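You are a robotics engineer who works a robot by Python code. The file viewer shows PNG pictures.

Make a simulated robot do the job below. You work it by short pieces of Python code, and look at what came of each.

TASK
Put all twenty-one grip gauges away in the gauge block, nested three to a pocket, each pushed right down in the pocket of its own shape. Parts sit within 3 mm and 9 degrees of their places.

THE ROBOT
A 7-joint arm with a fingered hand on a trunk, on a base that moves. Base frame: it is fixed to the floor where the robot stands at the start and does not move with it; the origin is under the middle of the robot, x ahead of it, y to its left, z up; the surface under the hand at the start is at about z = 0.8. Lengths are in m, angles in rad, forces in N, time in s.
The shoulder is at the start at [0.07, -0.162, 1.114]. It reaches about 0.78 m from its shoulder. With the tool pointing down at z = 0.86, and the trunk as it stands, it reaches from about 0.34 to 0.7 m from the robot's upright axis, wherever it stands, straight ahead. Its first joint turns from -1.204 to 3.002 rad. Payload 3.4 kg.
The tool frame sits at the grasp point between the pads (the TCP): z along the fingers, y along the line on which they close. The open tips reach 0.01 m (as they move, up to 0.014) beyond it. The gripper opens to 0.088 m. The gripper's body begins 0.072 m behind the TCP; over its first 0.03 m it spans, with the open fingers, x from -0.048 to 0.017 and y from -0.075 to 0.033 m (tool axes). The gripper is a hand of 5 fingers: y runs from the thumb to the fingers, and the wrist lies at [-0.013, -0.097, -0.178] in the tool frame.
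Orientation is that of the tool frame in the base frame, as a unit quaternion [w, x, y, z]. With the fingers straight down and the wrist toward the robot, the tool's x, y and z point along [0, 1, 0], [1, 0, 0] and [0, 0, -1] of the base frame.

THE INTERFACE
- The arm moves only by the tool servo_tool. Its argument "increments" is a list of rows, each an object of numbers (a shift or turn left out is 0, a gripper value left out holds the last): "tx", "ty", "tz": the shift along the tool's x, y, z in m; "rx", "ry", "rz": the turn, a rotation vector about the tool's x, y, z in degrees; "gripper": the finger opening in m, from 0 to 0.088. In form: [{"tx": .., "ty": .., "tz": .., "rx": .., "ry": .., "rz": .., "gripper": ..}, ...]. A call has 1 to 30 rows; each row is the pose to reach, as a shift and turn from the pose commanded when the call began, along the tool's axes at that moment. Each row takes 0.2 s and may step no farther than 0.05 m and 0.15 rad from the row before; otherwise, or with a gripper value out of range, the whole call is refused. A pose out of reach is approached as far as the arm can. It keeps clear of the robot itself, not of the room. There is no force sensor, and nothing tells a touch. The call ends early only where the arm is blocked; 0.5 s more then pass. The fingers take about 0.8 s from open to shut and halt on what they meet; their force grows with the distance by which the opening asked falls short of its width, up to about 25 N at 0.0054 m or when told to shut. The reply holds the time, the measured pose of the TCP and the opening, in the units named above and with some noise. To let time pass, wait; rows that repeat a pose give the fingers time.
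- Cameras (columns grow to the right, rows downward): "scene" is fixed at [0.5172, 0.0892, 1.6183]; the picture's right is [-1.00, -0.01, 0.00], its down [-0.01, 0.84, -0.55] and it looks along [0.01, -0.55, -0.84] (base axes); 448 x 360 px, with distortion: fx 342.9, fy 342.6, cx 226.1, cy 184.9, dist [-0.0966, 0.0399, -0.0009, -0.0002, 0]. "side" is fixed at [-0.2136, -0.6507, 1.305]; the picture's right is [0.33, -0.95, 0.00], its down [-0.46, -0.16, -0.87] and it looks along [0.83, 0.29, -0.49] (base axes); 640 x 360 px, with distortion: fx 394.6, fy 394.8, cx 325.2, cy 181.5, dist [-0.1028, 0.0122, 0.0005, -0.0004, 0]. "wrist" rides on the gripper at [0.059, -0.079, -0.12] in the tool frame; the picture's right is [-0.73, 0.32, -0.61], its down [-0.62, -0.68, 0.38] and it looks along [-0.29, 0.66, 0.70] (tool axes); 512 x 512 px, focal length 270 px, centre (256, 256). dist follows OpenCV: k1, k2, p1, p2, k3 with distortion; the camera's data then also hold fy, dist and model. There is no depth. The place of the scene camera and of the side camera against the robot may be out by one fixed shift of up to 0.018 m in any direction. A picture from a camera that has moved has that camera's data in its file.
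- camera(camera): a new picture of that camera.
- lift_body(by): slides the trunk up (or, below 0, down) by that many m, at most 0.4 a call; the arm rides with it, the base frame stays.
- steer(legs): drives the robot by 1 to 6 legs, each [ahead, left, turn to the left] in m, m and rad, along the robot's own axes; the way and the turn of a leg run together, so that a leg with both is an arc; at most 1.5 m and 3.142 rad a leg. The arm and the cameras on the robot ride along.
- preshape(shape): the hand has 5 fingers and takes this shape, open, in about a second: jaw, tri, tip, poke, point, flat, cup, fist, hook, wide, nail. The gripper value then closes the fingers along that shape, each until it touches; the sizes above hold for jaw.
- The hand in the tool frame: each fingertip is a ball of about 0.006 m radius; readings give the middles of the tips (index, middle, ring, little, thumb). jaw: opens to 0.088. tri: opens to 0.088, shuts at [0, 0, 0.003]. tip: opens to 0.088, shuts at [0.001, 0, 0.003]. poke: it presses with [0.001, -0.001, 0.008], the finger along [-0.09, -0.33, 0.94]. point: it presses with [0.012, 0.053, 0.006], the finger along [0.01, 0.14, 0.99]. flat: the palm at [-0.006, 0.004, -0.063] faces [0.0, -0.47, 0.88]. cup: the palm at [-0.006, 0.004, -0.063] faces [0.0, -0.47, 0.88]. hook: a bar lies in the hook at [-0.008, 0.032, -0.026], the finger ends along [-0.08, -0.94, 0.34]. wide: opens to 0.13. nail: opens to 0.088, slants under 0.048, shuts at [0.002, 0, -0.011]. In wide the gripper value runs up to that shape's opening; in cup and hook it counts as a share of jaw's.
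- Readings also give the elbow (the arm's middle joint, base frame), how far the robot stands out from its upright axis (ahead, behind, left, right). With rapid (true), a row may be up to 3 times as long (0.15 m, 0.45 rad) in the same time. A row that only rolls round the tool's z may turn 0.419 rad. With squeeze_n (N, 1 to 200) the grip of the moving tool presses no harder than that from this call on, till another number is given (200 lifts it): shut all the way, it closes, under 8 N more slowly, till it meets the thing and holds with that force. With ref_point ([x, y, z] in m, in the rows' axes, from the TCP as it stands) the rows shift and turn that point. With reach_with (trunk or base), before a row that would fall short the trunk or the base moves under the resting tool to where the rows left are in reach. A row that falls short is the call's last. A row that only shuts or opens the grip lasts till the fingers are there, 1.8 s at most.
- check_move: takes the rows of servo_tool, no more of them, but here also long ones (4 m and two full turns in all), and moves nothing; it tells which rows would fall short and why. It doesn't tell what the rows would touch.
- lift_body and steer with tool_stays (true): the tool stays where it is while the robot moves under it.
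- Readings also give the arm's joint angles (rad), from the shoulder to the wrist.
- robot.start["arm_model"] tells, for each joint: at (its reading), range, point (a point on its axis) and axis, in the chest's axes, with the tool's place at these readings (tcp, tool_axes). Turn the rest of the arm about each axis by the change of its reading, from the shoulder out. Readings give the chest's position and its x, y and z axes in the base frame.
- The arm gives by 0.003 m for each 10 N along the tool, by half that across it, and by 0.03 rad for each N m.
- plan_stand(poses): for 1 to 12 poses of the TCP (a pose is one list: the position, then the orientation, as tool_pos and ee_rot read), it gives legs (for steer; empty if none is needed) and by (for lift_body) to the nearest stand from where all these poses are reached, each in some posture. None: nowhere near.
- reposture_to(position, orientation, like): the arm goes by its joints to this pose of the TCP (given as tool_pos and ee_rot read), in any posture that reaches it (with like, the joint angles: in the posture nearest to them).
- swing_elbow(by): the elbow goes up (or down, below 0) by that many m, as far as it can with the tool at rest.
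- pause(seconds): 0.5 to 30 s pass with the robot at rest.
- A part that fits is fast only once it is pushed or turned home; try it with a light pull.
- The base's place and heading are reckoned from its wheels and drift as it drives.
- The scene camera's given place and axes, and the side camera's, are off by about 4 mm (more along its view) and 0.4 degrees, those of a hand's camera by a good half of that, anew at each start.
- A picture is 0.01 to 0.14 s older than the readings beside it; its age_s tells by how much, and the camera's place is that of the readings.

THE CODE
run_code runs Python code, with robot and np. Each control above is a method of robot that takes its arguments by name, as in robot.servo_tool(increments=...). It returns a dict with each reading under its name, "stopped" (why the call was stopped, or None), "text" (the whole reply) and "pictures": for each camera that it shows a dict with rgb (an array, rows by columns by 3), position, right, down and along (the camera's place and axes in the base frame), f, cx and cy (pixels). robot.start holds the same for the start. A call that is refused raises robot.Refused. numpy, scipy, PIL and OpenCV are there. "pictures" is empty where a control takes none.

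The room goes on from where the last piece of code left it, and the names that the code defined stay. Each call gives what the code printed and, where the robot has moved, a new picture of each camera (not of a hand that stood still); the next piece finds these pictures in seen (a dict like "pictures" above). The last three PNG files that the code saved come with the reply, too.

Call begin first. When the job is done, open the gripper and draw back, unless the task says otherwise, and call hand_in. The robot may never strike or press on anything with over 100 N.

Request:
begin()

```text
The code runs in /workdir/runs/start0.
clock: 0.0
tool_pos: [0.3189, -0.447, 1.1303]
ee_rot: [-0.001, 0.707, 0.707, 0.0]
gripper_width: 0.0876
shape: jaw
fingertips: [[0.0051, 0.0483, 0.0019], [-0.0088, 0.0502, 0.0031], [-0.0234, 0.0496, 0.0001], [-0.0351, 0.0487, -0.0156], [-0.0002, -0.0497, 0.0013]]
joint angles: [0.845, 2.138, -0.525, 1.876, 2.054, -1.168, -0.003]
elbow: [-0.0325, -0.4303, 1.235]
trunk travel left (down, up): [-0.6, 0.34]
robot x, y, heading: [0.0023, 0.0033, -0.001]
stands out: [0.382, 0.261, 0.261, 0.519]
chest position: [0.0001, -0.0031, 1.1138]
chest axes: [[1.0, 0.0, 0.0005], [0.0, 1.0, 0.0025], [-0.0005, -0.0025, 1.0]]
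at 0 s; pictures: scene, wrist, side
```

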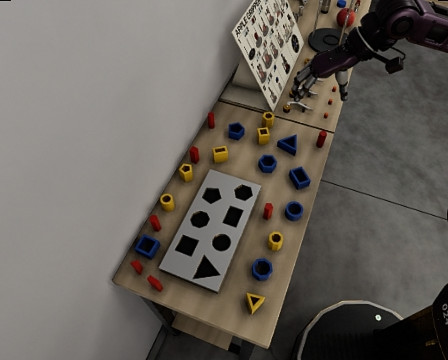

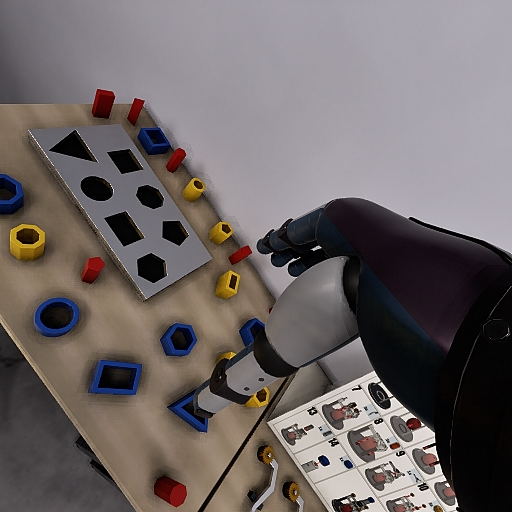

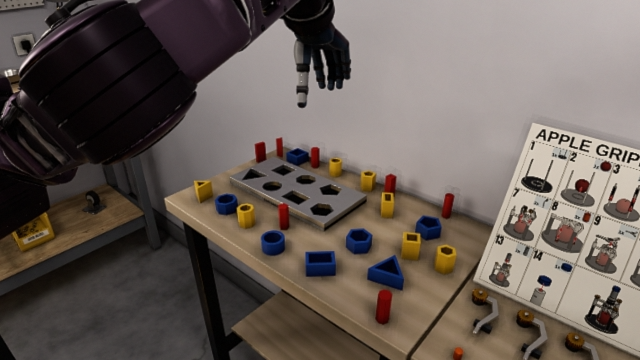

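```python
import cv2, json
from PIL import Image
S=robot.start
print(S.keys())
print(S['arm_model'])
for k,p in S['pictures'].items():
    print(k,{a:b for a,b in p.items() if a!='rgb'})
def up(img,name,box=None,s=3):
    if box: img=img[box[1]:box[3],box[0]:box[2]]
    im=cv2.resize(np.ascontiguousarray(img),None,fx=s,fy=s,interpolation=cv2.INTER_CUBIC)
    Image.fromarray(im).save(name)
up(S['pictures']['scene']['rgb'],'a.png',(100,80,350,350),4)
up(S['pictures']['side']['rgb'],'b.png',(160,120,500,350),4)
up(S['pictures']['wrist']['rgb'],'c.png',(0,70,320,512),3)
```

```text
dict_keys(['stopped', 'text', 'clock', 'tool_pos', 'ee_rot', 'gripper_width', 'shape', 'fingertips', 'joint angles', 'elbow', 'trunk travel left (down, up)', 'robot x, y, heading', 'stands out', 'chest position', 'chest axes', 'pictures', 'arm_model'])
{'at': [0.84404, 2.1382, -0.52534, 1.8771, 2.05443, -1.1685, -0.00349], 'range': [[-1.15192, 2.96706], [-0.40143, 2.56563], [-2.56563, 2.56563], [0.03491, 2.51327], [-2.86234, 2.86234], [-1.41372, 1.41372], [-3.00197, 3.00197]], 'point': [[0.0705, -0.0924, 0.0002], [0.0705, -0.1589, 0.0004], [0.0333, -0.237, 0.0337], [-0.0281, -0.4268, 0.1218], [0.0498, -0.4522, 0.1548], [0.2221, -0.4526, 0.1975], [0.2552, -0.4528, 0.1536]], 'axis': [[0.0, -1.0, 0.0025], [-0.6648, -0.0018, -0.747], [-0.4015, -0.8424, 0.3594], [-0.2116, 0.4671, 0.8585], [0.9707, -0.0021, 0.2404], [-0.0026, -1.0, 0.0019], [0.6013, -0.0031, -0.799]], 'slides': [False, False, False, False, False, False, False], 'tcp': [0.3189, -0.4407, 0.0196], 'tool_axes': [[-0.0001, 1.0, -0.0039], [1.0, 0.0001, -0.0006], [-0.0006, -0.0039, -1.0]]}
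scene {'position': array([0.5172, 0.0892, 1.6183]), 'right': array([-0.9999, -0.0139,  0.    ]), 'down': array([-0.0116,  0.8368, -0.5474]), 'along': array([ 0.0076, -0.5474, -0.8369]), 'f': 342.9, 'cx': 226.1, 'cy': 184.9, 'fy': 342.6, 'dist': array([-0.0966,  0.0399, -0.0009, -0.0002,  0.    ]), 'model': 'radial', 'age_s': 0.038}
wrist {'position': array([ 0.2386, -0.3871,  1.2538]), 'right': array([ 0.3227, -0.7265,  0.6067]), 'down': array([-0.6798, -0.6239, -0.3855]), 'along': array([ 0.6587, -0.288 , -0.6952]), 'f': 270.5, 'cx': 256.0, 'cy': 256.0, 'age_s': 0.03}
side {'position': array([-0.2136, -0.6507,  1.305 ]), 'right': array([ 0.3265, -0.9452,  0.    ]), 'down': array([-0.4594, -0.1587, -0.874 ]), 'along': array([ 0.8261,  0.2853, -0.486 ]), 'f': 394.6, 'cx': 325.2, 'cy': 181.5, 'fy': 394.8, 'dist': array([-0.1028,  0.0122,  0.0005, -0.0004,  0.    ]), 'model': 'radial', 'age_s': 0.029}
at 0 s; pictures: a.png, b.png, c.png
```

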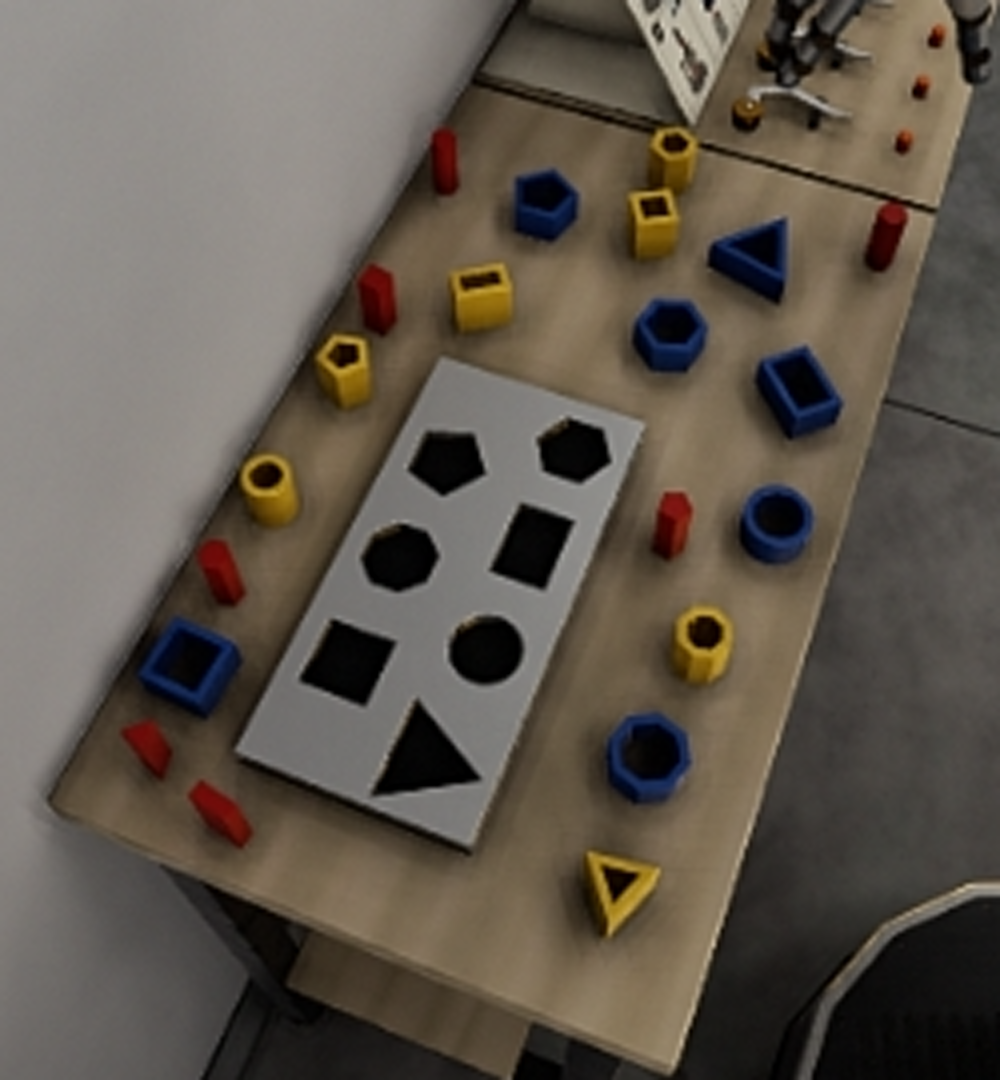

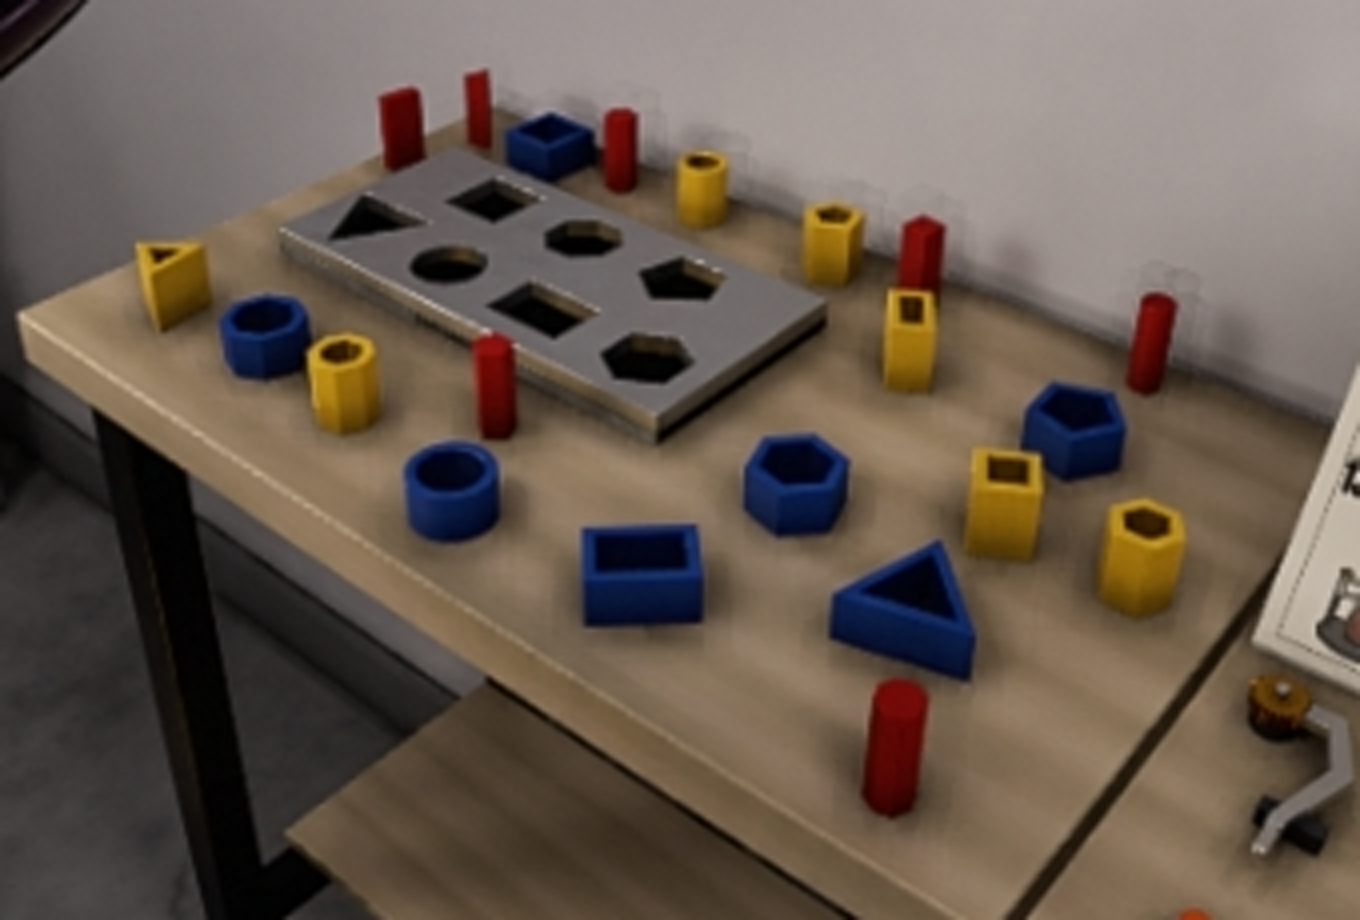

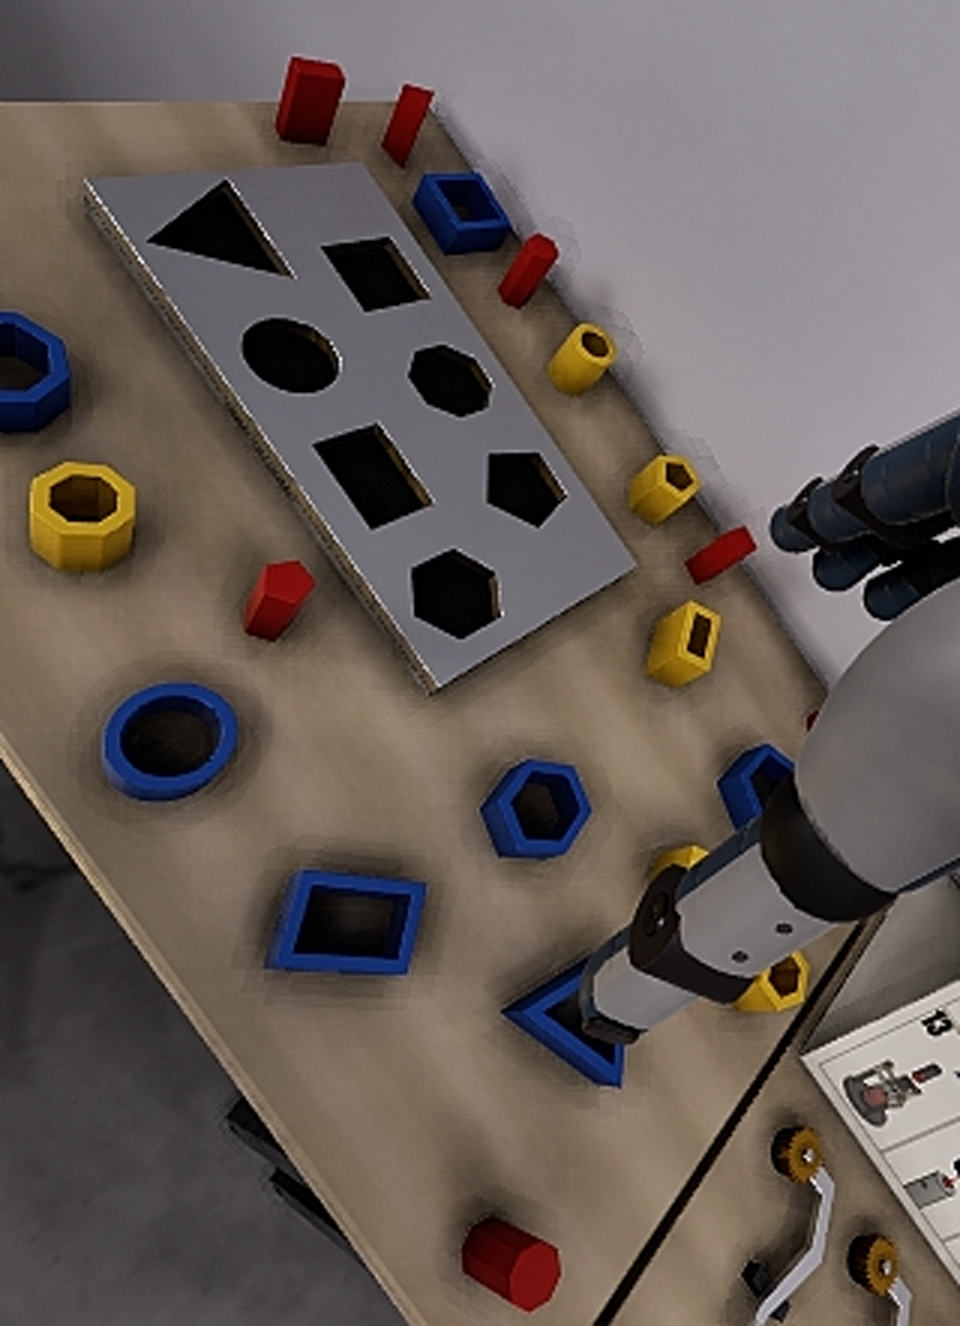

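```python
import time, os
print(os.cpu_count())
from scipy.spatial.transform import Rotation as Rot
from scipy.optimize import least_squares
np.set_printoptions(precision=4,suppress=True,linewidth=150)
def camR(p): return np.array([p['right'],p['down'],p['along']]).T
def Kd(p):
    K=np.array([[p['f'],0,p['cx']],[0,p.get('fy',p['f']),p['cy']],[0,0,1.]])
    return K,np.array(p.get('dist',np.zeros(5)),float)
def ray(p,uv):
    K,d=Kd(p); x=cv2.undistortPoints(np.array(uv,float).reshape(-1,1,2),K,d).reshape(-1,2)
    v=np.c_[x,np.ones(len(x))]@camR(p).T
    return v/np.linalg.norm(v,axis=1)[:,None]
def back(p,uv,z):
    r=ray(p,uv); t=(z-p['position'][2])/r[:,2]
    return p['position']+r*t[:,None]
def proj(p,X):
    K,d=Kd(p); Xc=(np.array(X,float).reshape(-1,3)-p['position'])@camR(p)
    x=Xc[:,0]/Xc[:,2]; y=Xc[:,1]/Xc[:,2]; r2=x*x+y*y
    k=1+d[0]*r2+d[1]*r2*r2+d[4]*r2**3
    xd=x*k+2*d[2]*x*y+d[3]*(r2+2*x*x); yd=y*k+d[2]*(r2+2*y*y)+2*d[3]*x*y
    return np.c_[K[0,0]*xd+K[0,2],K[1,1]*yd+K[1,2]]
def tri(obs):
    A=np.zeros((3,3));b=np.zeros(3)
    for p,uv in obs:
        r=ray(p,uv)[0];M=np.eye(3)-np.outer(r,r);A+=M;b+=M@p['position']
    X=np.linalg.solve(A,b)
    return X,[proj(p,X)[0]-uv for p,uv in obs]
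P0=S['pictures']
sc=lambda x,y:(100+(x+.5)/4-.5,80+(y+.5)/4-.5)
sd=lambda x,y:(160+(x+.5)/4-.5,120+(y+.5)/4-.5)
wr=lambda x,y:((x+.5)/3-.5,70+(y+.5)/3-.5)
for n,a,b,c in [('c1',(470,848),(281,231),(85,180)),('c2',(645,422),(657,417),(438,686)),('c3',(443,358),(826,301),(636,566)),('c4',(236,751),(460,149),(360,163))]:
    print(n,tri([(P0['scene'],sc(*a)),(P0['side'],sd(*b)),(P0['wrist'],wr(*c))]))
print('table',tri([(P0['scene'],sc(678,1070)),(P0['side'],sd(20,314))]))
print('table',tri([(P0['scene'],sc(52,797)),(P0['wrist'],wr(425,102))]))
def ortho(p,z,x0=0.15,x1=0.85,y0=-0.8,y1=0.0,res=0.0007):
    xs=np.arange(x1,x0,-res); ys=np.arange(y1,y0,-res)
    X,Y=np.meshgrid(xs,ys,indexing='ij')
    uv=proj(p,np.c_[X.ravel(),Y.ravel(),np.full(X.size,z)]).astype(np.float32)
    return cv2.remap(p['rgb'],uv[:,0].reshape(X.shape),uv[:,1].reshape(X.shape),cv2.INTER_CUBIC)
Image.fromarray(ortho(P0['scene'],0.8)).save('a.png')
```

```text
2
c1 (array([ 0.5379, -0.132 ,  0.8261]), [array([1.3482, 0.6518]), array([-0.6099,  0.622 ]), array([ 4.2496, -0.7011])])
c2 (array([ 0.4243, -0.4272,  0.8258]), [array([1.4883, 0.7647]), array([-0.0823,  0.8812]), array([ 3.3755, -2.3193])])
c3 (array([ 0.5676, -0.4822,  0.8245]), [array([0.84  , 0.2852]), array([-0.2091,  1.2217]), array([ 1.8521, -1.757 ])])
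c4 (array([ 0.6811, -0.1882,  0.8266]), [array([0.8239, 0.4386]), array([-1.1878,  0.946 ]), array([ 3.4731, -0.5392])])
table (array([ 0.4238, -0.0158,  0.8085]), [array([0.2315, 0.2169]), array([ 0.3149, -0.0769])])
table (array([ 0.7949, -0.162 ,  0.8049]), [array([0.8626, 1.1148]), array([1.6427, 0.0128])])
at 0 s; pictures: a.png
```

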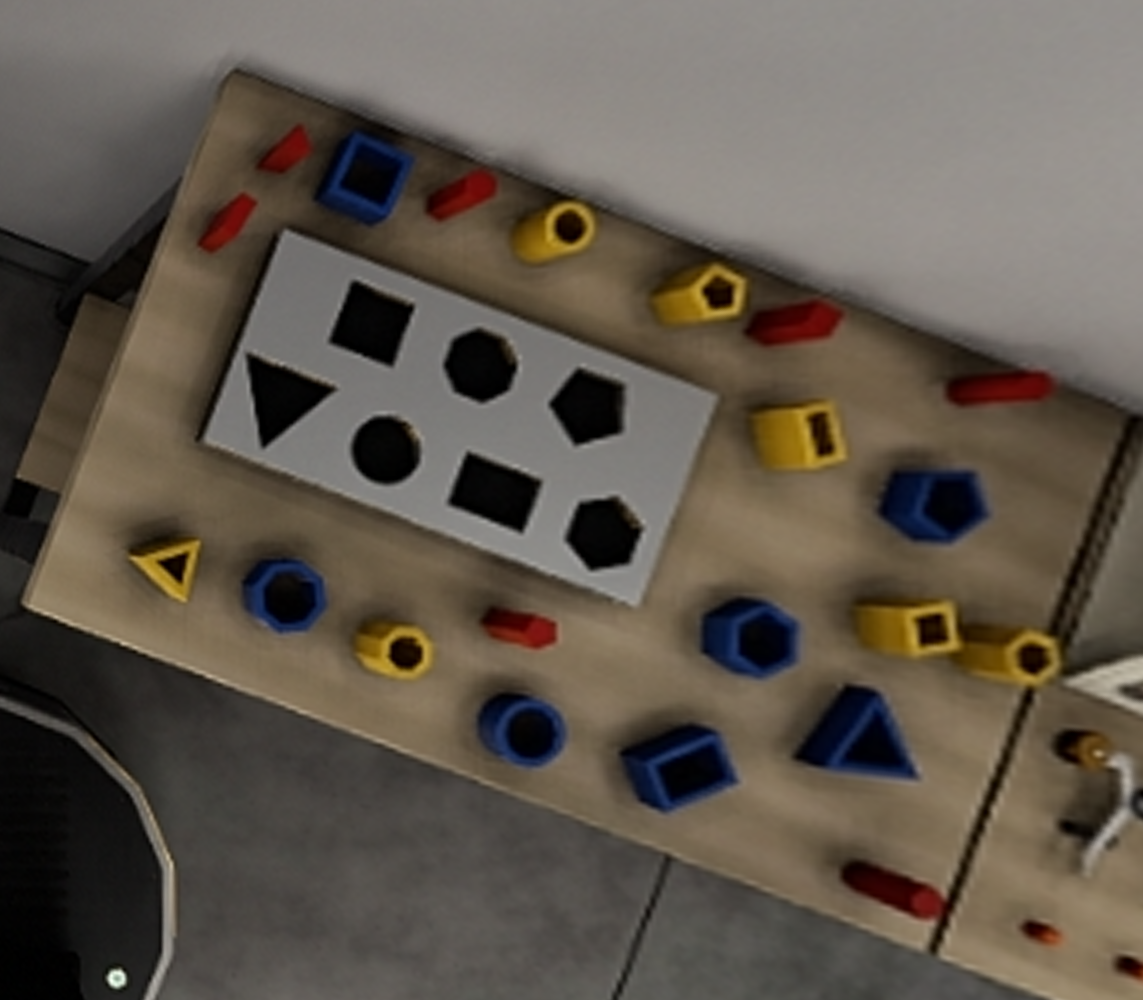

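```python
def Rq(q): return Rot.from_quat([q[1],q[2],q[3],q[0]]).as_matrix()
def qR(R):
    q=Rot.from_matrix(R).as_quat(); return [q[3],q[0],q[1],q[2]]
for i in range(4):
    t=time.time(); r=robot.camera(camera='wrist'); 
    if i==0: print(r['text'], r.keys())
    p=r['pictures']['wrist']
    print(time.time()-t,p['position'],p['along'],p['right'],r.get('tool_pos'),r.get('ee_rot'))
for i in range(4):
    r=robot.pause(seconds=0.5); print(r['tool_pos'],r['ee_rot'],r['joint angles'],r['gripper_width'],r['robot x, y, heading'],r['chest position'])
print(r['text'])
```

```text
taken dict_keys(['stopped', 'text', 'taken', 'pictures'])
1.3221282958984375 [ 0.2386 -0.3871  1.2538] [ 0.6587 -0.288  -0.6952] [ 0.3227 -0.7265  0.6067] None None
1.1053497791290283 [ 0.2386 -0.3871  1.2538] [ 0.6587 -0.288  -0.6952] [ 0.3227 -0.7265  0.6067] None None
0.7503724098205566 [ 0.2386 -0.3871  1.2538] [ 0.6587 -0.288  -0.6952] [ 0.3227 -0.7265  0.6067] None None
0.5981245040893555 [ 0.2386 -0.3871  1.2538] [ 0.6587 -0.288  -0.6952] [ 0.3227 -0.7265  0.6067] None None
[0.3193, -0.4472, 1.13] [-0.001, 0.707, 0.707, 0.0] [0.845, 2.136, -0.527, 1.876, 2.054, -1.168, -0.003] 0.0876 [0.0023, 0.0033, -0.001] [0.0001, -0.0031, 1.1138]
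[0.3193, -0.4472, 1.13] [-0.001, 0.707, 0.707, 0.0] [0.845, 2.136, -0.525, 1.876, 2.054, -1.168, -0.003] 0.0876 [0.0023, 0.0033, -0.001] [0.0, -0.0031, 1.1138]
[0.3193, -0.4472, 1.13] [-0.001, 0.707, 0.707, 0.0] [0.845, 2.136, -0.525, 1.876, 2.054, -1.168, -0.003] 0.0876 [0.0023, 0.0033, -0.001] [0.0, -0.0031, 1.1138]
[0.3193, -0.4472, 1.13] [-0.001, 0.707, 0.707, 0.0] [0.845, 2.136, -0.525, 1.876, 2.054, -1.168, -0.003] 0.0876 [0.0023, 0.0033, -0.001] [0.0, -0.0031, 1.1138]
clock: 2.0
tool_pos: [0.3193, -0.4472, 1.13]
ee_rot: [-0.001, 0.707, 0.707, 0.0]
gripper_width: 0.0876
shape: jaw
fingertips: [[0.0051, 0.0483, 0.0019], [-0.0088, 0.0502, 0.0031], [-0.0234, 0.0496, 0.0001], [-0.0351, 0.0487, -0.0156], [-0.0002, -0.0497, 0.0013]]
joint angles: [0.845, 2.136, -0.525, 1.876, 2.054, -1.168, -0.003]
elbow: [-0.0289, -0.4301, 1.2335]
trunk travel left (down, up): [-0.6, 0.34]
robot x, y, heading: [0.0023, 0.0033, -0.001]
stands out: [0.382, 0.261, 0.261, 0.519]
chest position: [0.0, -0.0031, 1.1138]
chest axes: [[1.0, 0.0, 0.0005], [0.0, 1.0, 0.0025], [-0.0005, -0.0025, 1.0]]
at 2 s; pictures: scene, wrist, side
```

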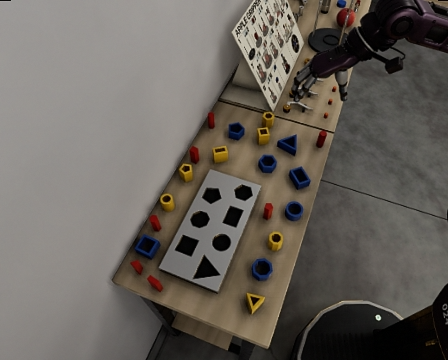

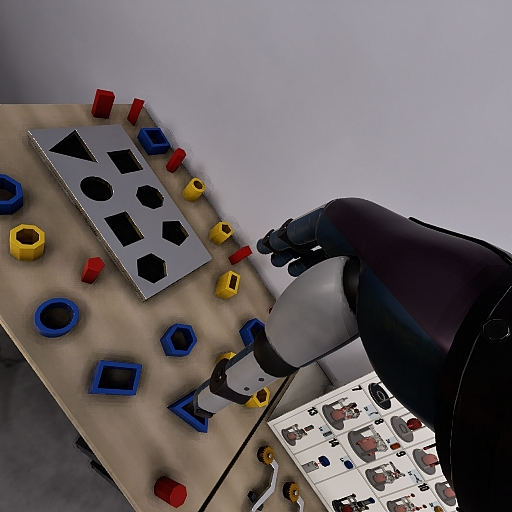

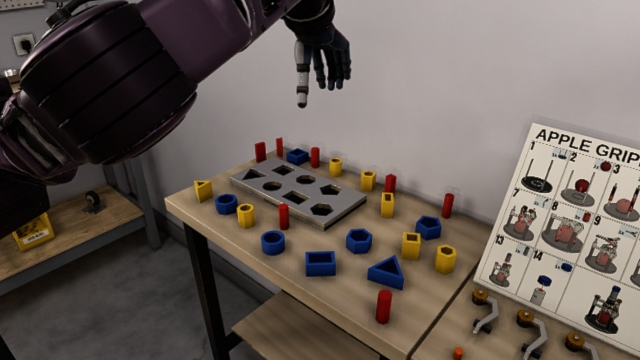

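```python
AM=S['arm_model']
aP=np.array(AM['point']);aA=np.array(AM['axis']);aA/=np.linalg.norm(aA,axis=1)[:,None];q0=np.array(AM['at']);qrng=np.array(AM['range'])
def rodr(a,t):
    K=np.array([[0,-a[2],a[1]],[a[2],0,-a[0]],[-a[1],a[0],0]]);return np.eye(3)+np.sin(t)*K+(1-np.cos(t))*K@K
def fk(q,full=False):
    R=np.eye(3);t=np.zeros(3);pts=[];ax=[]
    for i in range(7):
        pts.append(R@aP[i]+t);ax.append(R@aA[i])
        Ri=rodr(aA[i],q[i]-q0[i]); t=t+R@(aP[i]-Ri@aP[i]); R=R@Ri
    p=R@np.array(AM['tcp'])+t; Rt=R@np.array(AM['tool_axes']).T
    return (p,Rt,np.array(pts),np.array(ax)) if full else (p,Rt)
def ik(p,R,qi,it=60):
    q=np.array(qi,float)
    for k in range(it):
        pp,Rt,pts,ax=fk(q,True)
        e=np.r_[p-pp,0.3*Rot.from_matrix(R@Rt.T).as_rotvec()]
        if np.linalg.norm(e)<3e-4: return q,True
        J=np.r_[np.cross(ax,pp-pts).T,0.3*ax.T]
        act=np.ones(7)
        for _ in range(3):
            Ja=J*act;dq=Ja.T@np.linalg.solve(Ja@Ja.T+1e-4*np.eye(6),e)
            bad=((q>=qrng[:,1]-0.051)&(dq>0))|((q<=qrng[:,0]+0.051)&(dq<0))
            if not bad.any():break
            act[bad]=0
        dq*=min(1,0.4/(np.abs(dq).max()+1e-9)); q=np.clip(q+dq,qrng[:,0]+0.05,qrng[:,1]-0.05)
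    return q,False
def Rz(a): return Rot.from_euler('z',a,degrees=True).as_matrix()
RD=np.array([[0,1,0],[1,0,0],[0,0,-1.]]).T
def Rdown(yaw): return Rz(yaw)@RD
for dz in (-0.27,-0.17):
  print('dz',dz)
  for x in (0.34,0.42,0.52,0.6,0.68):
    row=[]
    for y in (0.1,-0.05,-0.2,-0.35,-0.48):
        q,ok=ik(np.array([x,y,dz]),Rdown(0),q0,200)
        if not ok: row.append('   --     ');continue
        lim=[]
        for s in (-1,1):
            qq=q.copy();a=0
            while abs(a)<180:
                qq,ok=ik(np.array([x,y,dz]),Rdown(a+s*10),qq)
                if not ok:break
                a+=s*10
            lim.append(a)
        row.append('%4d..%4d'%tuple(lim))
    print(x,row)
```

```text
dz -0.27
0.34 ['   --     ', '   --     ', '   --     ', '-100.. 120', '-180..  70']
0.42 ['   --     ', '   --     ', ' -40.. 160', ' -50.. 110', ' -80..  70']
0.52 ['   --     ', '   --     ', ' -90.. 120', ' -90..  80', '-110..  40']
0.6 ['   --     ', '   --     ', '   --     ', '-100..  50', ' -90..  10']
0.68 ['   --     ', '   --     ', '   --     ', ' -60..  10', '   --     ']
dz -0.17
0.34 ['   --     ', '   --     ', '   --     ', ' -10.. 130', '-160..  70']
0.42 ['   --     ', '   --     ', ' -50.. 140', ' -30..  90', '-140..  60']
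0.52 ['   --     ', '   --     ', ' -40..  90', ' -70..  80', ' -80..  40']
0.6 ['   --     ', '   --     ', ' -20..  50', ' -60..  30', ' -90..  10']
0.68 ['   --     ', '   --     ', '   --     ', '   --     ', '   --     ']
at 2 s; pictures: none, as the robot has not moved
```

```python
rng=np.random.default_rng(0)
qn=np.array([0.5,0.9,0.3,1.5,1.0,-0.9,0.0])
def allik(p,R,n=20):
    out=[]
    for i in range(n):
        q,ok=ik(p,R,rng.uniform(qrng[:,0],qrng[:,1]),80)
        if ok: out.append(q)
    return out
for q in allik(np.array([0.5,-0.1,-0.22]),Rdown(0),40): print(q, fk(q,True)[2][3])
```

```text
[ 1.4809  0.7832 -1.616   2.0873 -2.316   1.3618 -1.7426] [ 0.3084 -0.3567 -0.022 ]
[ 1.986   0.6305 -2.2666  2.0873 -2.238   0.9969 -1.4105] [ 0.318  -0.3231  0.0898]
[ 2.1469  0.4857 -2.5043  2.0875  0.8892 -0.8167  1.9133] [ 0.3187 -0.2878  0.1345]
[ 1.6069  0.7724 -1.7736  2.0876  0.8524 -1.284   1.4712] [ 0.3113 -0.3544  0.0037]
[ 2.154   0.4772 -2.5156  2.0875  0.8871 -0.8072  1.9239] [ 0.3187 -0.2856  0.1366]
[ 1.5025  0.7828 -1.643   2.0882  0.8304 -1.349   1.4118] [ 0.3088 -0.3566 -0.0176]
[ 2.0456  0.5865 -2.3512  2.0877  0.9029 -0.937   1.7887] [ 0.3185 -0.3127  0.1055]
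at 2 s; pictures: none, as the robot has not moved
```

```python
SH=aP[1]; Lu=None
p_,R_,pts_,ax_=fk(q0,True)
WT=R_.T@(pts_[5]-p_); A7=R_.T@ax_[6]; print(WT,A7,np.linalg.norm(pts_[3]-pts_[1]),np.linalg.norm(pts_[5]-pts_[3]))
qn=np.array([1.6,0.77,-1.77,2.08,0.85,-1.28,1.47])
for dz in (-0.27,-0.35,-0.43):
  print('dz',dz)
  qb,ok=ik(np.array([0.5,-0.2,dz]),Rdown(0),qn,200)
  for x in (0.32,0.4,0.5,0.6,0.66):
    row=[]
    for y in (0.1,-0.05,-0.2,-0.35,-0.48):
        res=''
        qq=qb.copy()
        y0=np.degrees(np.arctan2(y+0.16,x-0.07)); y0=round(y0/10)*10+10
        for f in np.linspace(0,1,6): qq,ok=ik(np.array([0.5+(x-.5)*f,-0.2+(y+.2)*f,dz]),Rdown(y0*f),qq,40)
        if not ok: row.append('   --     ');continue
        q=qq;lim=[]
        for s in (-1,1):
            qq=q.copy();a=y0
            while abs(a)<180:
                qq,ok=ik(np.array([x,y,dz]),Rdown(a+s*10),qq,40)
                if not ok:break
                a+=s*10
            lim.append(a)
        row.append('%4d..%4d'%tuple(lim))
    print(x,row)
```

```text
[-0.0126 -0.0969 -0.1778] [-0.      0.6018  0.7987] 0.3102101384545644 0.26267122034969875
dz -0.27
0.32 [' -10.. 180', '   --     ', '   --     ', '   --     ', '-180..  90']
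0.4 [' -40.. 180', ' -50.. 180', ' -30.. 180', ' -50.. 120', ' -70..  70']
0.5 [' -50.. 130', ' -90.. 140', ' -90.. 130', ' -90..  90', '-110..  50']
0.6 [' -40..  80', ' -70.. 100', ' -80..  90', '-100..  50', ' -90..  10']
0.66 [' -10..  50', ' -60..  60', ' -80..  50', ' -70..  20', '   --     ']
dz -0.35
0.32 ['   0.. 180', '  30.. 180', '   --     ', ' -50.. 180', ' -90..  70']
0.4 [' -30.. 180', ' -40.. 180', ' -30.. 180', ' -80.. 140', '-130..  80']
0.5 [' -50.. 130', ' -90.. 140', '-110.. 130', '-120..  90', '-130..  40']
0.6 [' -30..  70', ' -70..  90', ' -90..  80', '-100..  40', ' -70..   0']
0.66 ['   --     ', ' -50..  50', ' -70..  40', ' -60..  10', '   --     ']
dz -0.43
0.32 ['   0.. 180', ' -40.. 180', ' -60.. 180', ' -80.. 180', '-170.. -10']
0.4 [' -30.. 170', ' -40.. 180', ' -60.. 180', '-110.. 180', '-160..  60']
0.5 [' -40.. 110', ' -90.. 130', '-120.. 120', '-130..  80', '-110..  20']
0.6 [' -10..  50', ' -60..  70', ' -80..  60', ' -80..  20', '   --     ']
0.66 ['   --     ', ' -20..  30', ' -40..  20', '   --     ', '   --     ']
at 2 s; pictures: none, as the robot has not moved
```

```python
ST={}
def upd(r):
    ST['r']=r; ST['p']=np.array(r['tool_pos']); ST['R']=Rq(r['ee_rot']); ST['q']=np.array(r['joint angles'])
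    if r.get('stopped'): print('STOPPED',r['stopped'])
    return r
r=upd(robot.lift_body(by=0.04))
r=upd(robot.steer(legs=[[0,0,-0.365]]))
print(r['text'])
TH=-20.9
RT=Rz(TH)
def T2B(n,t,z): return RT@np.array([n,t,z])
def Ry(yaw): return Rdown(yaw+TH)
qq,ok=ik(np.array([0.42,-0.2,-0.05]),Rdown(20),qn,200);print(qq,ok)
qq,ok=ik(np.array([0.45,-0.2,-0.12]),Rdown(20),qn,200);print(qq,ok)
```

```text
clock: 4.8
tool_pos: [0.1384, -0.5305, 1.1712]
ee_rot: [0.0, 0.823, 0.568, 0.002]
gripper_width: 0.0876
shape: jaw
fingertips: [[0.0051, 0.0483, 0.0019], [-0.0088, 0.0502, 0.0031], [-0.0234, 0.0496, 0.0001], [-0.0351, 0.0487, -0.0156], [-0.0002, -0.0497, 0.0013]]
joint angles: [0.845, 2.138, -0.524, 1.876, 2.056, -1.171, -0.003]
elbow: [-0.1794, -0.3918, 1.2764]
trunk travel left (down, up): [-0.639, 0.301]
robot x, y, heading: [0.0028, 0.0014, -0.368]
stands out: [0.382, 0.261, 0.261, 0.519]
chest position: [-0.0004, -0.0029, 1.1542]
chest axes: [[0.9341, -0.3569, 0.0001], [0.3569, 0.9341, 0.0024], [-0.001, -0.0022, 1.0]]
[ 2.0621  1.2625 -1.6171  2.233   1.5592 -1.2913  0.6736] True
[ 1.8975  1.2441 -1.7267  2.2076  1.351  -1.1108  0.6942] True
at 5 s; pictures: scene, wrist, side
```

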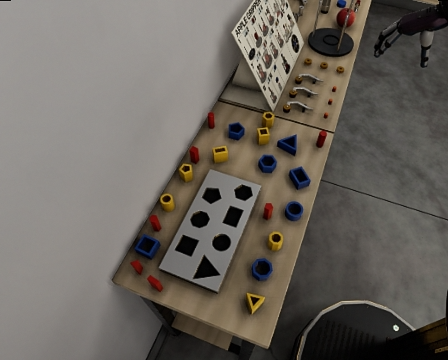

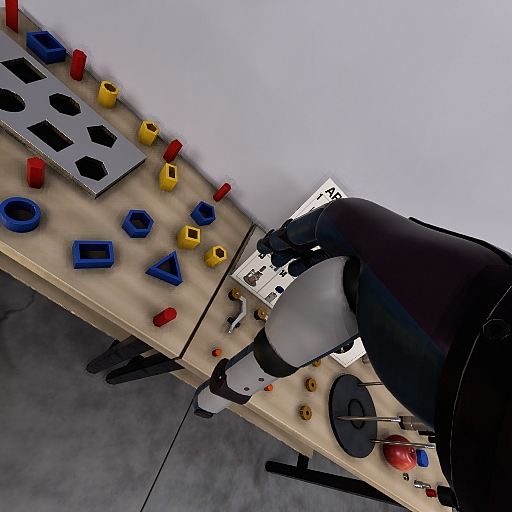

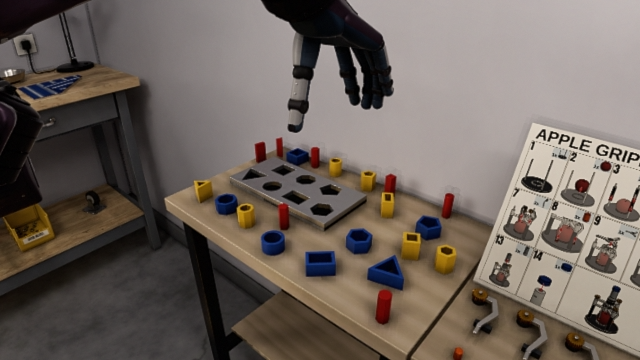

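```python
def avgcam(name,n=4):
    ps=[robot.camera(camera=name)['pictures'][name] for i in range(n)]
    p=dict(ps[-1]); p['rgb']=np.clip(np.mean([a['rgb'].astype(np.float32) for a in ps],0)+.5,0,255).astype(np.uint8); 
    return p,ps
REFsc,ps=avgcam('scene',3); print('noise',np.std(ps[0]['rgb'].astype(float)-ps[1]['rgb']))
REFsd,ps=avgcam('side',3); print('noise',np.std(ps[0]['rgb'].astype(float)-ps[1]['rgb']))
_,ps=avgcam('wrist',2); print('noise',np.std(ps[0]['rgb'].astype(float)-ps[1]['rgb']))
r=upd(robot.steer(legs=[[0.06,0,0]]))
r=upd(robot.reposture_to(position=list(T2B(0.50,-0.22,1.05)),orientation=qR(Ry(10)),like=list(qq)))
print(r['text'])
```

```text
noise 1.081281027042484
noise 1.098118176270507
noise 3.337283559231708
clock: 8.9
tool_pos: [0.3882, -0.3842, 1.0498]
ee_rot: [0.001, 0.772, 0.636, 0.0]
gripper_width: 0.0876
shape: jaw
fingertips: [[0.0051, 0.0483, 0.0019], [-0.0088, 0.0502, 0.0031], [-0.0234, 0.0496, 0.0001], [-0.0351, 0.0487, -0.0156], [-0.0002, -0.0497, 0.0013]]
joint angles: [1.307, 1.243, -1.047, 2.278, 1.204, -1.396, 0.829]
elbow: [0.0734, -0.5092, 1.1565]
trunk travel left (down, up): [-0.639, 0.301]
robot x, y, heading: [0.0547, -0.0243, -0.363]
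stands out: [0.506, 0.261, 0.261, 0.518]
chest position: [0.0552, -0.0242, 1.1761]
chest axes: [[0.9338, -0.3579, -0.0004], [0.3579, 0.9337, 0.0021], [-0.0004, -0.0021, 1.0]]
at 9 s; pictures: scene, wrist, side
```

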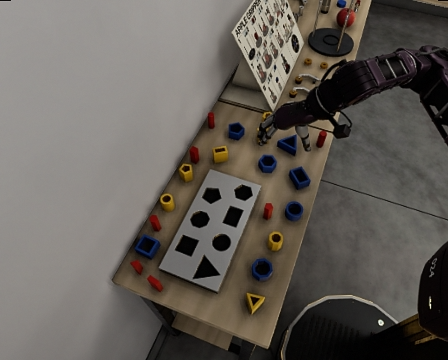

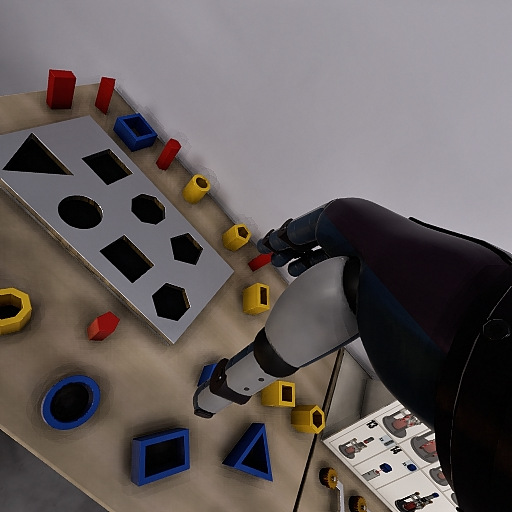

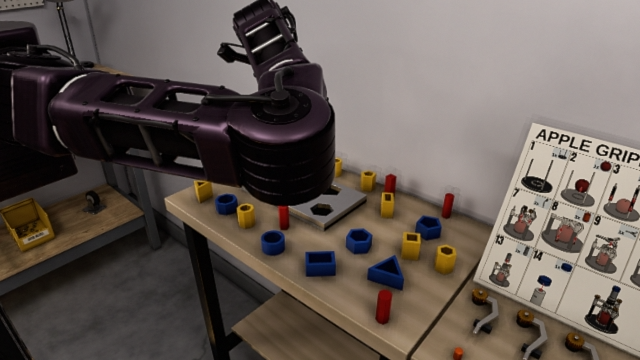

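```python
def sync():
    ST['cp']=ST['p'].copy(); ST['cR']=ST['R'].copy()
sync()
def mkrows(p0,R0,way,step=0.03,rstep=0.12,grip=None):
    rows=[];pa,Ra=p0,R0
    for (p,R) in way:
        p=np.array(p,float); rv=Rot.from_matrix(Ra.T@R).as_rotvec()
        n=max(1,int(np.ceil(max(np.linalg.norm(p-pa)/step,np.linalg.norm(rv)/rstep)-1e-9)))
        for i in range(1,n+1):
            pi=pa+(p-pa)*i/n; Ri=Ra@Rot.from_rotvec(rv*i/n).as_matrix(); rows.append((pi,Ri))
        pa,Ra=p,R
    return rows
def enc(p0,R0,poses,grip=None):
    out=[]
    for p,R in poses:
        d=R0.T@(p-p0); rv=np.degrees(Rot.from_matrix(R0.T@R).as_rotvec())
        o=dict(tx=d[0],ty=d[1],tz=d[2],rx=rv[0],ry=rv[1],rz=rv[2]); o={k:float(v) for k,v in o.items()}
        if grip is not None:o['gripper']=float(grip)
        out.append(o)
    return out
def go(p=None,R=None,step=0.03,rstep=0.12,grip=None,hold=0,way=None,**kw):
    if way is None: way=[(ST['cp'] if p is None else np.array(p,float),ST['cR'] if R is None else R)]
    poses=mkrows(ST['cp'],ST['cR'],way,step,rstep); poses+= [poses[-1]]*hold
    while poses:
        ch,poses=poses[:30],poses[30:]
        r=upd(robot.servo_tool(increments=enc(ST['cp'],ST['cR'],ch,grip),**kw))
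        ST['cp'],ST['cR']=ch[-1][0].copy(),ch[-1][1].copy()
        e=np.linalg.norm(ST['p']-ST['cp'])
        if r['stopped'] or e>0.008:
            print('SHORT',e,r['text'][:400]); sync(); raise RuntimeError('move short')
    return r
def err():
    return (ST['p']-ST['cp'])*1000, np.degrees(Rot.from_matrix(ST['R']@ST['cR'].T).as_rotvec())
def chk(way,p0=None,R0=None):
    return robot.check_move(increments=enc(ST['cp'],ST['cR'],way))['text']
r=upd(robot.preshape(shape='tri'));print(r['fingertips'])
r=go(T2B(0.53,-0.2,0.98),Ry(10));print(r['text'],r['pictures'].keys(),err())
for g in (0.06,0.045,0.03,0.015,0.0):
    r=go(grip=g,hold=1);print(g,r['gripper_width'],r['fingertips'],err())
```

```text
[[0.0064, 0.0493, 0.002], [-0.0067, 0.0502, 0.0031], [-0.0207, -0.0058, -0.0441], [-0.0315, -0.0071, -0.047], [-0.0002, -0.0497, 0.0013]]
clock: 11.0
tool_pos: [0.4249, -0.3758, 0.9805]
ee_rot: [0.001, 0.772, 0.636, 0.0]
gripper_width: 0.0861
shape: tri
fingertips: [[0.0064, 0.0493, 0.002], [-0.0067, 0.0502, 0.0031], [-0.0212, -0.0057, -0.0459], [-0.0297, -0.0068, -0.0514], [-0.0002, -0.0497, 0.0013]]
joint angles: [1.325, 1.155, -1.319, 2.194, 1.004, -1.234, 0.916]
elbow: [0.1026, -0.5025, 1.1407]
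joints allow a turn about the tool's z of: [1.92, -2.094]
trunk travel left (down, up): [-0.662, 0.278]
robot x, y, heading: [0.0547, -0.0243, -0.363]
stands out: [0.536, 0.261, 0.261, 0.502]
chest position: [0.0562, -0.0241, 1.1702]
chest axes: [[0.9337, -0.358, -0.0005], [0.358, 0.9337, 0.0021], [-0.0003, -0.0021, 1.0]] dict_keys([]) (array([1.1192, 0.112 , 0.5   ]), array([-0.0883, -0.0729, -0.1343]))
0.06 0.0588 [[0.0066, 0.0364, 0.0043], [-0.0067, 0.0352, 0.003], [-0.0212, -0.0057, -0.0459], [-0.0311, -0.0069, -0.0526], [-0.0003, -0.0372, 0.0023]] (array([1.0192, 0.012 , 0.2   ]), array([-0.0883, -0.0729, -0.1343]))
0.045 0.0452 [[0.0067, 0.0291, 0.0036], [-0.0073, 0.029, 0.0028], [-0.021, -0.0047, -0.046], [-0.0311, -0.0069, -0.0526], [-0.0001, -0.0296, 0.0021]] (array([1.0192, 0.012 , 0.2   ]), array([-0.0883, -0.0729, -0.1343]))
0.03 0.0292 [[0.0069, 0.0206, 0.003], [-0.0069, 0.0207, 0.004], [-0.0207, -0.0058, -0.0469], [-0.0311, -0.0069, -0.0526], [0.0001, -0.0216, 0.0028]] (array([1.0192, 0.012 , 0.2   ]), array([-0.0883, -0.0729, -0.1343]))
0.015 0.012 [[0.0079, 0.0119, 0.0025], [-0.0083, 0.0115, 0.0028], [-0.0208, -0.0069, -0.0475], [-0.0313, -0.0067, -0.0534], [-0.0001, -0.0101, 0.0022]] (array([1.0192, 0.012 , 0.2   ]), array([-0.0883, -0.0729, -0.1343]))
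0.0 0.0 [[0.0062, -0.0001, 0.0028], [-0.0074, -0.0004, 0.0025], [-0.0215, -0.0065, -0.0503], [-0.0299, -0.0073, -0.0547], [0.0, -0.0001, 0.0014]] (array([1.0192, 0.012 , 0.2   ]), array([-0.0883, -0.0729, -0.1343]))
at 18 s; pictures: scene, wrist, side
```

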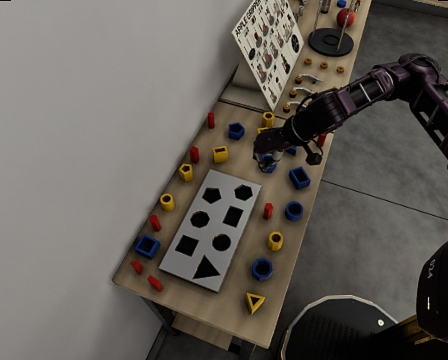

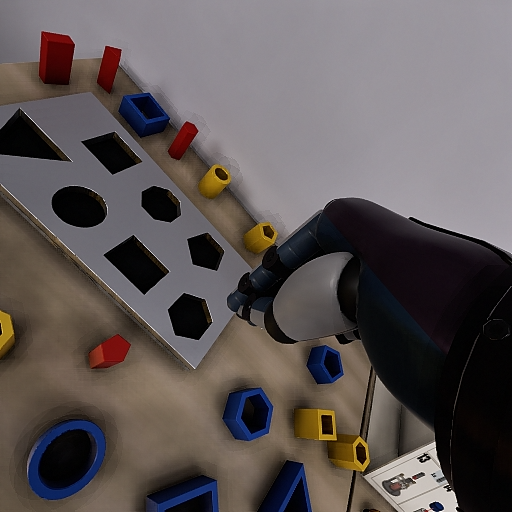

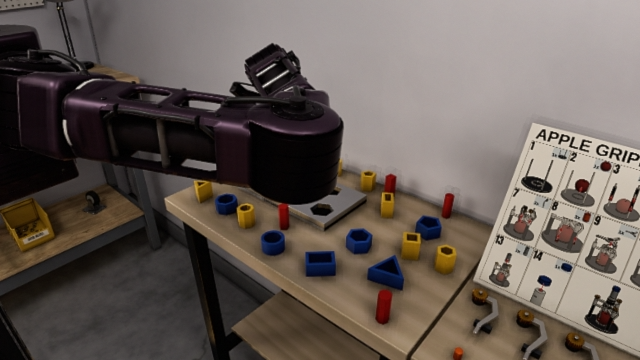

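```python
VIEWS=[]
def snap(n=1,tag=None,store=True):
    r=upd(robot.pause(seconds=0.5))
    p,_=avgcam('wrist',n); p['tp']=ST['p'].copy(); p['tR']=ST['R'].copy(); p['tag']=tag; p['grip']=r['gripper_width']; p['tips']=np.array(r['fingertips']); p['stand']=ST.get('stand',0);p['q']=ST['q'].copy()
    if store: VIEWS.append(p)
    return p
def sheet(ps,name,cols=3,s=1.0):
    ims=[p['rgb'] if isinstance(p,dict) else p for p in ps]
    while len(ims)%cols: ims.append(np.zeros_like(ims[0]))
    im=np.vstack([np.hstack(ims[i:i+cols]) for i in range(0,len(ims),cols)])
    if s!=1: im=cv2.resize(im,None,fx=s,fy=s,interpolation=cv2.INTER_AREA if s<1 else cv2.INTER_CUBIC)
    Image.fromarray(im).save(name)
lst=[(0.55,-0.2,0.96,10),(0.56,-0.1,0.96,-10),(0.58,-0.02,0.96,0),(0.64,-0.02,0.96,20),(0.66,-0.1,0.96,-20),(0.66,-0.2,0.96,20),(0.66,-0.3,0.96,-20),(0.66,-0.42,0.96,0),(0.56,-0.42,0.97,30),(0.5,-0.42,0.98,-20),(0.54,-0.3,0.97,-50),(0.56,-0.2,0.97,60)]
for n,t,z,y in lst:
    tx=chk([(T2B(n,t,z),Ry(y))])
    print((n,t,z,y),tx[:150])
    try:
        go(T2B(n,t,z),Ry(y)); snap(); print(err(),ST['q'])
    except RuntimeError: pass
sheet(VIEWS[:6],'a.png');sheet(VIEWS[6:],'b.png')
```

```text
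(0.55, -0.2, 0.96, 10) every row is in reach
fingertips at the last pose, as now bent (base frame): [[0.444, -0.377, 0.957], [0.441, -0.39, 0.958], [0.433, -0.402, 1.01], [0
(array([-0.7649, -2.4532, -1.3   ]), array([-0.0883, -0.0729, -0.1343])) [ 1.281  1.117 -1.337  2.107  0.96  -1.175  0.887]
(0.56, -0.1, 0.96, -10) every row is in reach
fingertips at the last pose, as now bent (base frame): [[0.49, -0.286, 0.958], [0.483, -0.299, 0.958], [0.473, -0.309, 1.014], [
(array([ 0.9193, -1.6063, -2.7   ]), array([0.2559, 0.0133, 0.2334])) [ 1.592  0.712 -1.74   2.072  0.859 -1.431  1.63 ]
(0.58, -0.02, 0.96, 0) every row is in reach
fingertips at the last pose, as now bent (base frame): [[0.536, -0.218, 0.958], [0.532, -0.232, 0.958], [0.523, -0.243, 1.014], 
(array([ 2.9962, -0.4079, -1.    ]), array([0.0944, 0.065 , 0.2831])) [ 1.569  0.487 -1.7    1.894  0.878 -1.372  1.511]
(0.64, -0.02, 0.96, 20) every row is in reach
fingertips at the last pose, as now bent (base frame): [[0.59, -0.239, 0.958], [0.591, -0.254, 0.958], [0.586, -0.267, 1.014], [
(array([ 0.6439, -0.3036, -0.1   ]), array([0.0013, 0.1621, 0.0896])) [ 1.559  0.496 -1.679  1.609  1.051 -1.023  0.934]
(0.66, -0.1, 0.96, -20) every row is in reach
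fingertips at the last pose, as now bent (base frame): [[0.585, -0.322, 0.958], [0.576, -0.334, 0.958], [0.564, -0.341, 1.014], 
(array([0.2988, 0.7675, 1.6   ]), array([ 0.2561, -0.009 ,  0.1862])) [ 1.543  0.517 -1.653  1.578  0.899 -1.396  1.499]
(0.66, -0.2, 0.96, 20) every row is in reach
fingertips at the last pose, as now bent (base frame): [[0.545, -0.415, 0.958], [0.545, -0.43, 0.958], [0.541, -0.443, 1.014], [
(array([-0.0274, -0.312 , -0.7   ]), array([ 0.1633,  0.1608, -0.0725])) [ 1.511  0.871 -1.606  1.527  1.3   -0.885  0.403]
(0.66, -0.3, 0.96, -20) every row is in reach
fingertips at the last pose, as now bent (base frame): [[0.514, -0.509, 0.958], [0.504, -0.52, 0.958], [0.493, -0.528, 1.014], [
(array([ 0.8464,  2.2084, -0.4   ]), array([0.3601, 0.0386, 0.2903])) [ 1.501  0.949 -1.59   1.536  0.976 -1.138  1.08 ]
(0.66, -0.42, 0.96, 0) every row is in reach
fingertips at the last pose, as now bent (base frame): [[0.469, -0.62, 0.958], [0.464, -0.634, 0.958], [0.456, -0.646, 1.014], [
(array([ 3.955,  0.213, -1.5  ]), array([-0.0294, -0.1593,  0.2179])) [ 1.435  1.063 -1.484  1.129  1.475 -0.864  0.082]
(0.56, -0.42, 0.97, 30) every row is in reach
fingertips at the last pose, as now bent (base frame): [[0.372, -0.585, 0.968], [0.374, -0.6, 0.968], [0.373, -0.613, 1.024], [0
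(array([ 0.6755,  2.8392, -0.8   ]), array([ 0.423 , -0.2101,  0.3062])) [ 1.323  1.358 -1.354  1.408  1.871 -0.974 -0.593]
(0.5, -0.42, 0.98, -20) every row is in reach
fingertips at the last pose, as now bent (base frame): [[0.322, -0.565, 0.978], [0.312, -0.576, 0.978], [0.301, -0.584, 1.034], 
(array([-0.5723,  1.8349, -0.6   ]), array([ 0.247 , -0.2651,  0.1862])) [ 1.297  1.587 -1.36   1.984  1.065 -1.058  0.89 ]
(0.54, -0.3, 0.97, -50) every row is in reach
fingertips at the last pose, as now bent (base frame): [[0.404, -0.469, 0.968], [0.39, -0.474, 0.968], [0.377, -0.476, 1.024], [
(array([ 1.351 ,  0.0999, -0.2   ]), array([0.414 , 0.3021, 0.0131])) [ 2.016  1.014 -2.25   2.047  1.023 -1.421  1.974]
(0.56, -0.2, 0.97, 60) every row is in reach
fingertips at the last pose, as now bent (base frame): [[0.447, -0.381, 0.968], [0.456, -0.393, 0.968], [0.462, -0.405, 1.024], 
(array([ 0.9931,  0.1142, -1.5   ]), array([0.202 , 0.1577, 0.333 ])) [ 1.808  1.056 -1.981  1.73   2.009 -0.784 -0.592]
at 44 s; pictures: scene, wrist, side, a.png, b.png
```

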